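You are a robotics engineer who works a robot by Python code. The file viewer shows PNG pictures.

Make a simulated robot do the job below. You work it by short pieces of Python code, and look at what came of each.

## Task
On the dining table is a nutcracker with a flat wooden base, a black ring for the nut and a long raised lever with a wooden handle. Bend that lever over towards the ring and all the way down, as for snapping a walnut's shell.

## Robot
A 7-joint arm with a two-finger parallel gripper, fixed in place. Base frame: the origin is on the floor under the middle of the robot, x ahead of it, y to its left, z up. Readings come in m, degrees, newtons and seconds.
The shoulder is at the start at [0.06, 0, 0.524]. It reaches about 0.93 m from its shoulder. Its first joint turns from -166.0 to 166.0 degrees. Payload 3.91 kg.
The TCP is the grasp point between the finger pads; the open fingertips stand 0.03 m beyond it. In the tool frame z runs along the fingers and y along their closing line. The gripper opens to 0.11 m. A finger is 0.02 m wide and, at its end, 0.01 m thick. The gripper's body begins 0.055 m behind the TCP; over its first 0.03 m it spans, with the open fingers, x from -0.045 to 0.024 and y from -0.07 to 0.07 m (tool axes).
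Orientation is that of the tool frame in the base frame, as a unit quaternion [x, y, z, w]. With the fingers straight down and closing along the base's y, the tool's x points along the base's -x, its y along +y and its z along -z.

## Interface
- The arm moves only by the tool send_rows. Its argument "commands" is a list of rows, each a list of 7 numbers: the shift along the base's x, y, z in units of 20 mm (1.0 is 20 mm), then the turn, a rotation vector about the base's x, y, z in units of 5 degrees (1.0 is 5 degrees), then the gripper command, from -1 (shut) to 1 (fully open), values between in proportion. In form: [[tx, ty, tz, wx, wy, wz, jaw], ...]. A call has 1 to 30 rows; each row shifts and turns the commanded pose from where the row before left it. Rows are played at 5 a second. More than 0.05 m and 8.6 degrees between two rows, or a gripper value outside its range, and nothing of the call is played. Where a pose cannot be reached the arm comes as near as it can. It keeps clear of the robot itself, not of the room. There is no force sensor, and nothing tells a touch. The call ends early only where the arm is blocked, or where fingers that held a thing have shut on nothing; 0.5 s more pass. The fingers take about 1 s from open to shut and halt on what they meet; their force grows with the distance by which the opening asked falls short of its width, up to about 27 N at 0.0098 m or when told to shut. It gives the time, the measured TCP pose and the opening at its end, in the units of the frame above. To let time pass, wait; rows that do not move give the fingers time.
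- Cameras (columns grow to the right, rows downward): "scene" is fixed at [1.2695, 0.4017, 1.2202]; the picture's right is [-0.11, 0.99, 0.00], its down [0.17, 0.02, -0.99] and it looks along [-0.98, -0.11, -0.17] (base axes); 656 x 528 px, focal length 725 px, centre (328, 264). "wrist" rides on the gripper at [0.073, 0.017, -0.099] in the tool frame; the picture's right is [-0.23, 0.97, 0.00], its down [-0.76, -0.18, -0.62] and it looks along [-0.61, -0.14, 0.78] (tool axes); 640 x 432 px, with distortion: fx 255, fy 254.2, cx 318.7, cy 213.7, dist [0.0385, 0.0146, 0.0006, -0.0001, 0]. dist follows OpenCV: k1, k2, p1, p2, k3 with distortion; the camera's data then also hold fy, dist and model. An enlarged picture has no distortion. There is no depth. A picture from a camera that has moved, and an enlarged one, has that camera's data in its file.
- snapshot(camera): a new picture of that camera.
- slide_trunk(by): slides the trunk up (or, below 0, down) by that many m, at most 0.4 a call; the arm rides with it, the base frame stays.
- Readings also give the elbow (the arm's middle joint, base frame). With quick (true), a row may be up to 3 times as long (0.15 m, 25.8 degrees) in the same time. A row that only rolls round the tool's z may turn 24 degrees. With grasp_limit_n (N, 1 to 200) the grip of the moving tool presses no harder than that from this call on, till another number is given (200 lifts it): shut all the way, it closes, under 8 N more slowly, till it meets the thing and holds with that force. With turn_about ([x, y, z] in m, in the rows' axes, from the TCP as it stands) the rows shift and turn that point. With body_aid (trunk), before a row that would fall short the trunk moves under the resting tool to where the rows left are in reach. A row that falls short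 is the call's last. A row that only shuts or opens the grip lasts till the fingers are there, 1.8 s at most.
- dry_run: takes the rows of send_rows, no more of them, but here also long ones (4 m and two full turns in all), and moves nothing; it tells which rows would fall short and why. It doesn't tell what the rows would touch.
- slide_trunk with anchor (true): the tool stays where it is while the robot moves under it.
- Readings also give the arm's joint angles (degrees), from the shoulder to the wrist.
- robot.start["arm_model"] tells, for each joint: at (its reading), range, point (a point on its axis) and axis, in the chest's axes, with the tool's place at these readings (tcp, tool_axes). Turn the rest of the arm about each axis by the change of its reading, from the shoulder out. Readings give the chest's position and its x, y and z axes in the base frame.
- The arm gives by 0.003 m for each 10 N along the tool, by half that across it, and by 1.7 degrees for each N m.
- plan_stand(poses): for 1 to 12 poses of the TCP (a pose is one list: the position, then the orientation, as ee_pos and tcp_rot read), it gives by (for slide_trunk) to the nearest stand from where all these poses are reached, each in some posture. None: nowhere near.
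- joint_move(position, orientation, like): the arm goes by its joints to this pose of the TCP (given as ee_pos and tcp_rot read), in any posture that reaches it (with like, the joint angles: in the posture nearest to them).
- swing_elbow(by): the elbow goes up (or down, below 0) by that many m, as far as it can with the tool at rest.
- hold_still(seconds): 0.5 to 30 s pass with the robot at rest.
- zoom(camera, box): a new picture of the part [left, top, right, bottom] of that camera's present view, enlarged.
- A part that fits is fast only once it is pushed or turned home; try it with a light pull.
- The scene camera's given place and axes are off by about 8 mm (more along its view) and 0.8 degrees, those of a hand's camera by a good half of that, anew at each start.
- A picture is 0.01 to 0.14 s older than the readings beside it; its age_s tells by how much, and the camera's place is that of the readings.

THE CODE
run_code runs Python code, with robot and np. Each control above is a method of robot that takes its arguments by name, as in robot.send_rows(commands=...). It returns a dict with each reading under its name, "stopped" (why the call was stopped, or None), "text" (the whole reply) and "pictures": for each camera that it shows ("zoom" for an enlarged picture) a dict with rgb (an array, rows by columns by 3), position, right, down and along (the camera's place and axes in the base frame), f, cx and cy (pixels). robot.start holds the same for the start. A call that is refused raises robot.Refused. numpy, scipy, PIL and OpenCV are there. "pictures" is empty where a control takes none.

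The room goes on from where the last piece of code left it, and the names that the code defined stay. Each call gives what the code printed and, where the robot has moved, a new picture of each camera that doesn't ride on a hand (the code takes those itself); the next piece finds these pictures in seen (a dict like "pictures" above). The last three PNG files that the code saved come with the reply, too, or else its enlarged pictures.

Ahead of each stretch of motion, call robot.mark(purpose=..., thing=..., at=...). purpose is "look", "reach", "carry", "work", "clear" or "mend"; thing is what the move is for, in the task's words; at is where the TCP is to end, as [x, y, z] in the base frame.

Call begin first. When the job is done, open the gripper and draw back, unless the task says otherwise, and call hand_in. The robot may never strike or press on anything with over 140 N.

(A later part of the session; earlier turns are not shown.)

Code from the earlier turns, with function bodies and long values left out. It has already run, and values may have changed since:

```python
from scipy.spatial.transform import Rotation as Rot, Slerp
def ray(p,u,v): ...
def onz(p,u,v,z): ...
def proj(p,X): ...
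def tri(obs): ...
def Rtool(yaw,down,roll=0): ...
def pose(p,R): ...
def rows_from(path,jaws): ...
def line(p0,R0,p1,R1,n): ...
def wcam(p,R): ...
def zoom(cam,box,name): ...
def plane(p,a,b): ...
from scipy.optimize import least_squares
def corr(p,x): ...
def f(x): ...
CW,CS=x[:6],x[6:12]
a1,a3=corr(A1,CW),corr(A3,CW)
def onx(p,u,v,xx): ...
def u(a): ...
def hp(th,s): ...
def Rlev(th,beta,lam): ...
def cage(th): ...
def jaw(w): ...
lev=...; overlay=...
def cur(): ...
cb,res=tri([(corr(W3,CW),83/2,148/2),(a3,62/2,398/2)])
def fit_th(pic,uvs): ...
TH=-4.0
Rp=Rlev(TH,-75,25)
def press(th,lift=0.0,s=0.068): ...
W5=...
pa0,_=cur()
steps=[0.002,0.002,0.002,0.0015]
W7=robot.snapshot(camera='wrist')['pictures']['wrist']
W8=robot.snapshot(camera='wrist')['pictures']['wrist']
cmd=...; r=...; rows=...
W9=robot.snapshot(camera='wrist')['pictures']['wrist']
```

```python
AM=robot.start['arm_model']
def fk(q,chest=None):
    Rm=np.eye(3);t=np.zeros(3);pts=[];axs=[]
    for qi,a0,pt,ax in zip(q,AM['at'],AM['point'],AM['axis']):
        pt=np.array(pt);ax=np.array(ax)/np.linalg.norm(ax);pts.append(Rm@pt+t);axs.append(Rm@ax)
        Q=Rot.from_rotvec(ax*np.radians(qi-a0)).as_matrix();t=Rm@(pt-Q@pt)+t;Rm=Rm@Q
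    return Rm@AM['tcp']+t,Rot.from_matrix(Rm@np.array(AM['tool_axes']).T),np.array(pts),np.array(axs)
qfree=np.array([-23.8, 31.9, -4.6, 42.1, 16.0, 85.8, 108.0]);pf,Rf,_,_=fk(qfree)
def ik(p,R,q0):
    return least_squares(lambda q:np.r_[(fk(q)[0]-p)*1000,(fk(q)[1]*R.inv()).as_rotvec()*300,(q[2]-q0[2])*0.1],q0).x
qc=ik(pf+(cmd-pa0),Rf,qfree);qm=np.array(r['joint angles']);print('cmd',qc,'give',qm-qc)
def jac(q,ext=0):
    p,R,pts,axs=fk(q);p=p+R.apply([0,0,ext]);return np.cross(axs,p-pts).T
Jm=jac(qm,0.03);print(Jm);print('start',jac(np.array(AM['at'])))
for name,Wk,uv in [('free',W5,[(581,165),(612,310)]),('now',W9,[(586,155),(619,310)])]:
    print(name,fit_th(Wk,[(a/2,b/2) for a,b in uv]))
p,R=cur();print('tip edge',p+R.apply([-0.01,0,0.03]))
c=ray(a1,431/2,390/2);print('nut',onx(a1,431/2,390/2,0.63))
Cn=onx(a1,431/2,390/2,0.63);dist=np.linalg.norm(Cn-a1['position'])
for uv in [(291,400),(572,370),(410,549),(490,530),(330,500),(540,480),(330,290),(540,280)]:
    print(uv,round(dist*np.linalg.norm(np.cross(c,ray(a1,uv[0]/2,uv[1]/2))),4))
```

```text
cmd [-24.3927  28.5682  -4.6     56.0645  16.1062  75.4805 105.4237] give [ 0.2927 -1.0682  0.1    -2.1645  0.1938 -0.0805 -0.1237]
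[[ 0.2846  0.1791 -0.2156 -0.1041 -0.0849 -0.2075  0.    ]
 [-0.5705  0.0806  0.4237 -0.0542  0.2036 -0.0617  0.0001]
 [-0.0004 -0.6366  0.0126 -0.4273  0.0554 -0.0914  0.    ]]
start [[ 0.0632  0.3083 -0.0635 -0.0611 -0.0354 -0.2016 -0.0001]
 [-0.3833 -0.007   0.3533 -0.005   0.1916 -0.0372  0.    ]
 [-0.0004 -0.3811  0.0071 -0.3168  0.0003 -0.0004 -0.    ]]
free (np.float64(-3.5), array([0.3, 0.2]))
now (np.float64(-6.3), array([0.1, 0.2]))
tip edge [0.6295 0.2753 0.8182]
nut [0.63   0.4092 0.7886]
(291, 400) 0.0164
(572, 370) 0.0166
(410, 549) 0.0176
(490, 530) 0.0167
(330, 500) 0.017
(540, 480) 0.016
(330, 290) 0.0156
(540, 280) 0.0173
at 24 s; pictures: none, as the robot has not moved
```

```python
pe=np.array([0.52,0.32,0.885]);Re=Rtool(38,16,165)
p1=np.array([cmd[0]-0.001,cmd[1]-0.001,0.872])
path=[(cmd*(1-t)+p1*t,Rp) for t in(0,0.22,0.46,0.72,1)]
n=10;s=np.linspace(0,1,n+1);s=0.5*s+0.5*(3*s**2-2*s**3);sl=Slerp([0,1],Rot.concatenate([Rp,Re]));ctrl=p1+[-0.01,0,0.035]
path+=[((1-t)**2*p1+2*t*(1-t)*ctrl+t*t*pe,sl(min(t,1))) for t in s[1:]]
rows=rows_from(path,[-1]*4+list(np.linspace(-0.8,1,10)))
d=robot.dry_run(commands=rows);print(d['text'])
if 'every row is in reach' in d['text']:
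    robot.mark(purpose='clear',thing='nutcracker lever',at=[float(v) for v in pe])
    r=robot.send_rows(commands=rows);print(r['text'])
    W10=robot.snapshot(camera='wrist')['pictures']['wrist'];overlay(W10,CW,lev(TH)+[cb],'w10.png')
    uu,vv=proj(corr(W10,CW),Cn)[0]
    C10=zoom('wrist',[int(uu-60),max(0,int(vv-40)),int(uu+60),max(0,int(vv-40))+81],'c10.png')
```

```text
every row is in reach
time_s: 27.1
ee_pos: [0.5195, 0.3204, 0.8849]
tcp_rot: [0.715, 0.357, 0.589, -0.119]
width: 0.1098
joint angles: [-32.4, -3.0, 0.6, 108.6, 85.3, 4.8, 78.4]
elbow: [0.0748, 0.0134, 0.9983]
joints allow a turn about the tool's z of: [100.0, -250.0]
trunk travel left (down, up): [-0.179, 0.011]
chest position: [0.0002, 0.0012, 0.6243]
chest axes: [[1.0, 0.0, -0.0009], [0.0, 1.0, -0.002], [0.0009, 0.002, 1.0]]
c10.png (435, 640, 3) {'position': array([0.4587, 0.2762, 0.9856]), 'right': array([ 0.622 , -0.7824,  0.0336]), 'down': array([-0.626 , -0.5225, -0.579 ]), 'along': array([ 0.4705,  0.3391, -0.8146]), 'f': 1363.4, 'cx': 355.6, 'cy': 517.3, 'age_s': 0.045}
at 27 s; pictures: scene, w10.png, c10.png
```

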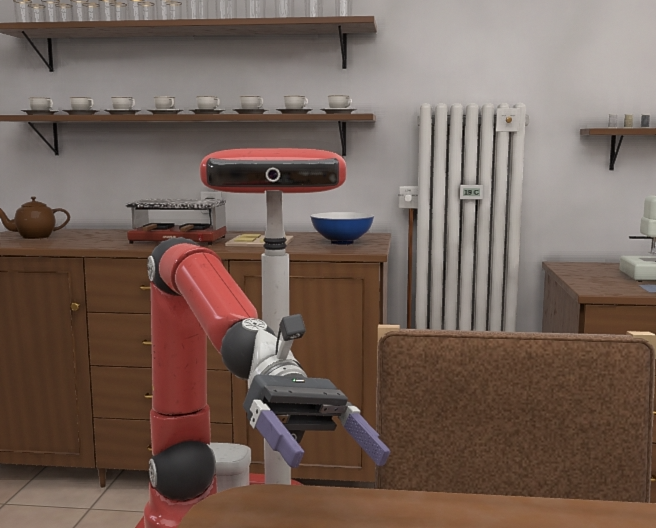

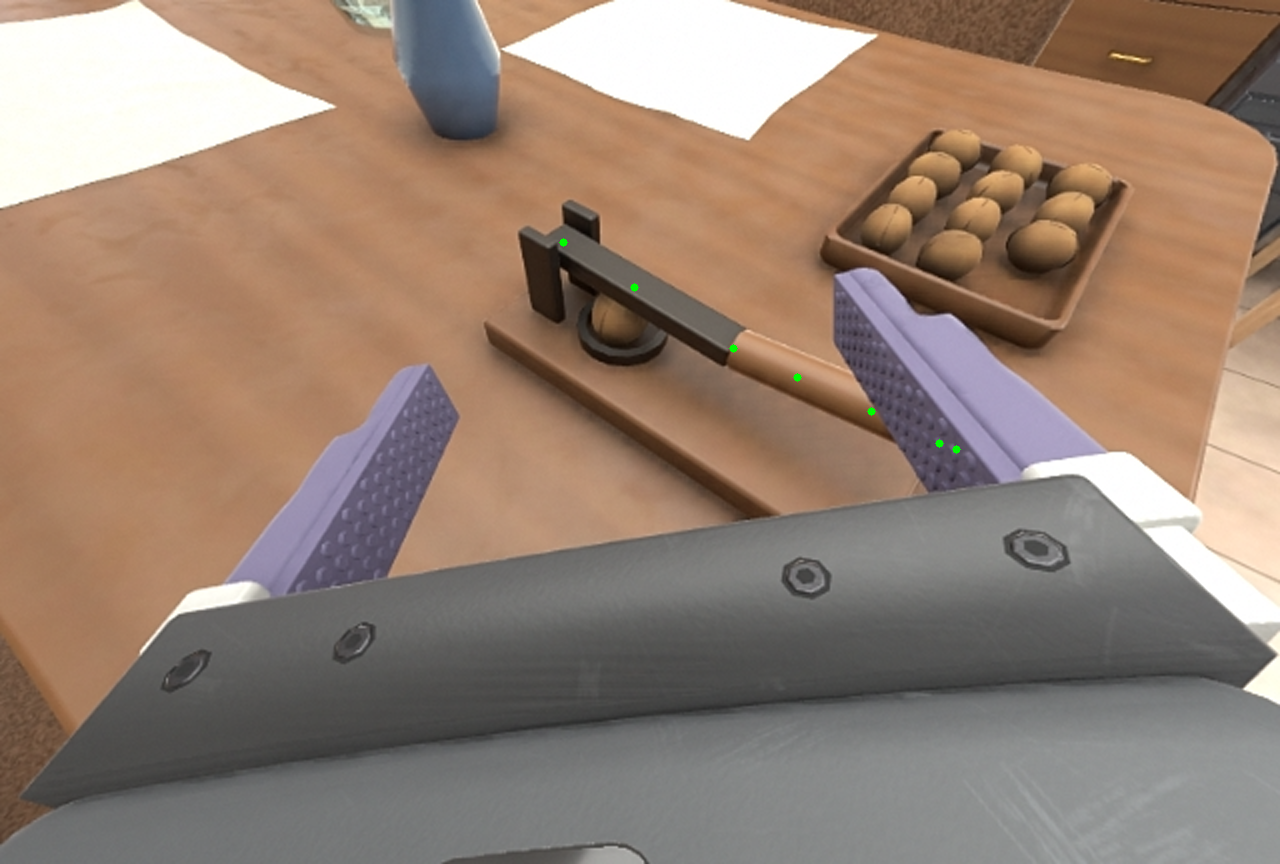

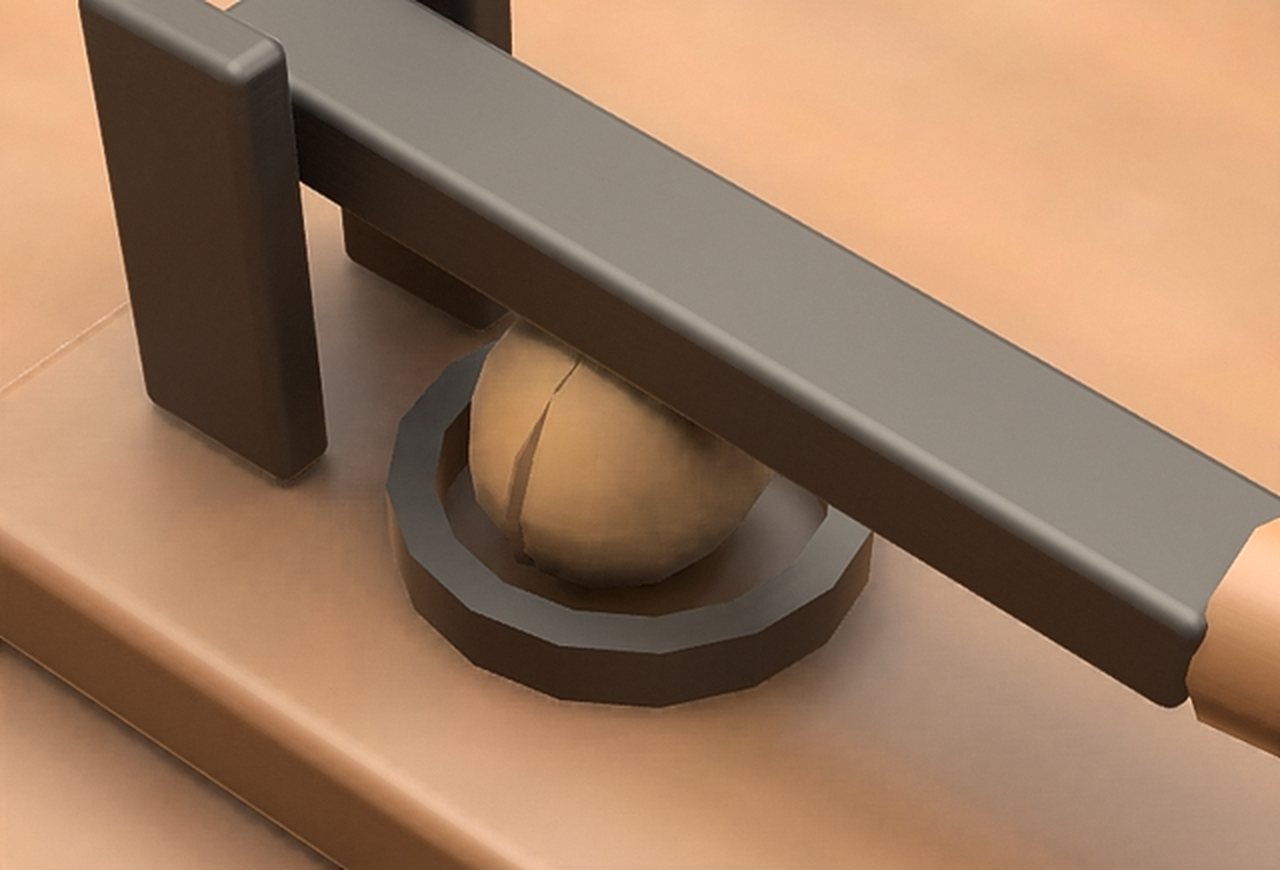

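```python
c10=corr(C10,CW)
print('post top corner',tri([(a1,800/2,657/2),(c10,236/2,72/2)]))
print('post foot',tri([(a1,728/2,258/2),(c10,284/2,486/2)]))
print('nut centre',tri([(a1,431/2,390/2),(c10,622/2,432/2)]))
print('seam',tri([(a1,517/2,436/2),(c10,553/2,398/2)]))
e1=onx(c10,305/2,185/2,0.621);e2=onx(c10,1165/2,706/2,0.621);print(e1,e2,'angle',np.degrees(np.arctan2(e2[2]-e1[2],e1[1]-e2[1])),'underside at nut',np.interp(0.409,[e2[1],e1[1]],[e2[2],e1[2]]))
print('base corner before/after',onz(a3,1186/2,452/2,0.773),onz(corr(W10,CW),484/2,322/2,0.773))
C11=zoom('wrist',[220,90,480,265],'c11.png')
```

```text
post top corner (array([0.6153, 0.4484, 0.822 ]), [0.001, 0.001])
post foot (array([0.6108, 0.4439, 0.774 ]), [0.001, 0.001])
nut centre (array([0.6311, 0.4121, 0.7868]), [0.0014, 0.0014])
seam (array([0.6185, 0.4117, 0.7999]), [0.0007, 0.0007])
[0.621  0.448  0.8058] [0.621  0.3419 0.8019] angle -2.1073613353162424 underside at nut 0.8043415067349217
base corner before/after [0.5855 0.4777 0.773 ] [0.5848 0.4794 0.773 ]
c11.png (435, 640, 3) {'position': array([0.4587, 0.2762, 0.9856]), 'right': array([ 0.622 , -0.7824,  0.0336]), 'down': array([-0.626 , -0.5225, -0.579 ]), 'along': array([ 0.4705,  0.3391, -0.8146]), 'f': 636.2, 'cx': 244.5, 'cy': 306.9, 'age_s': 0.045}
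at 27 s; pictures: c11.png
```

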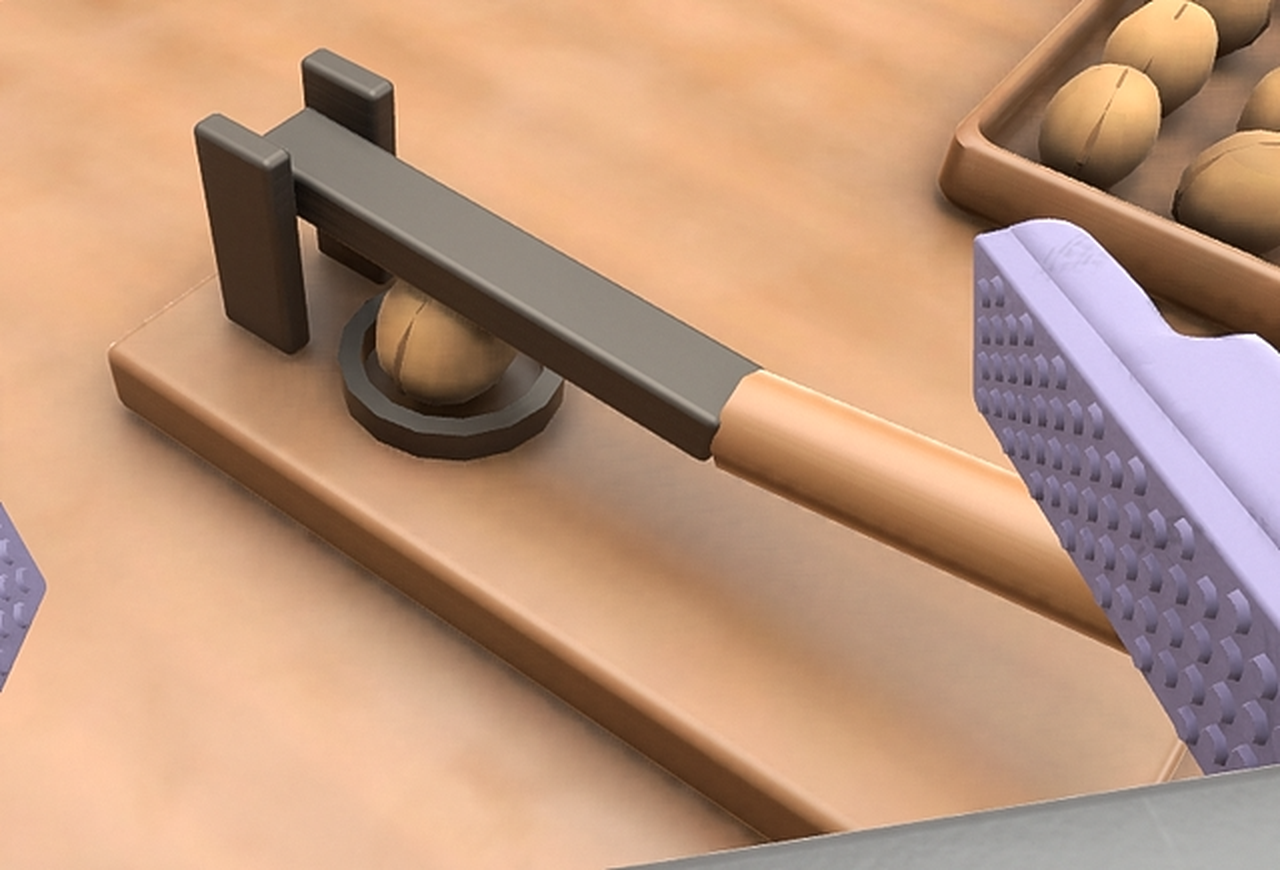

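Request:
hand_in()

```text
Handed in.
```

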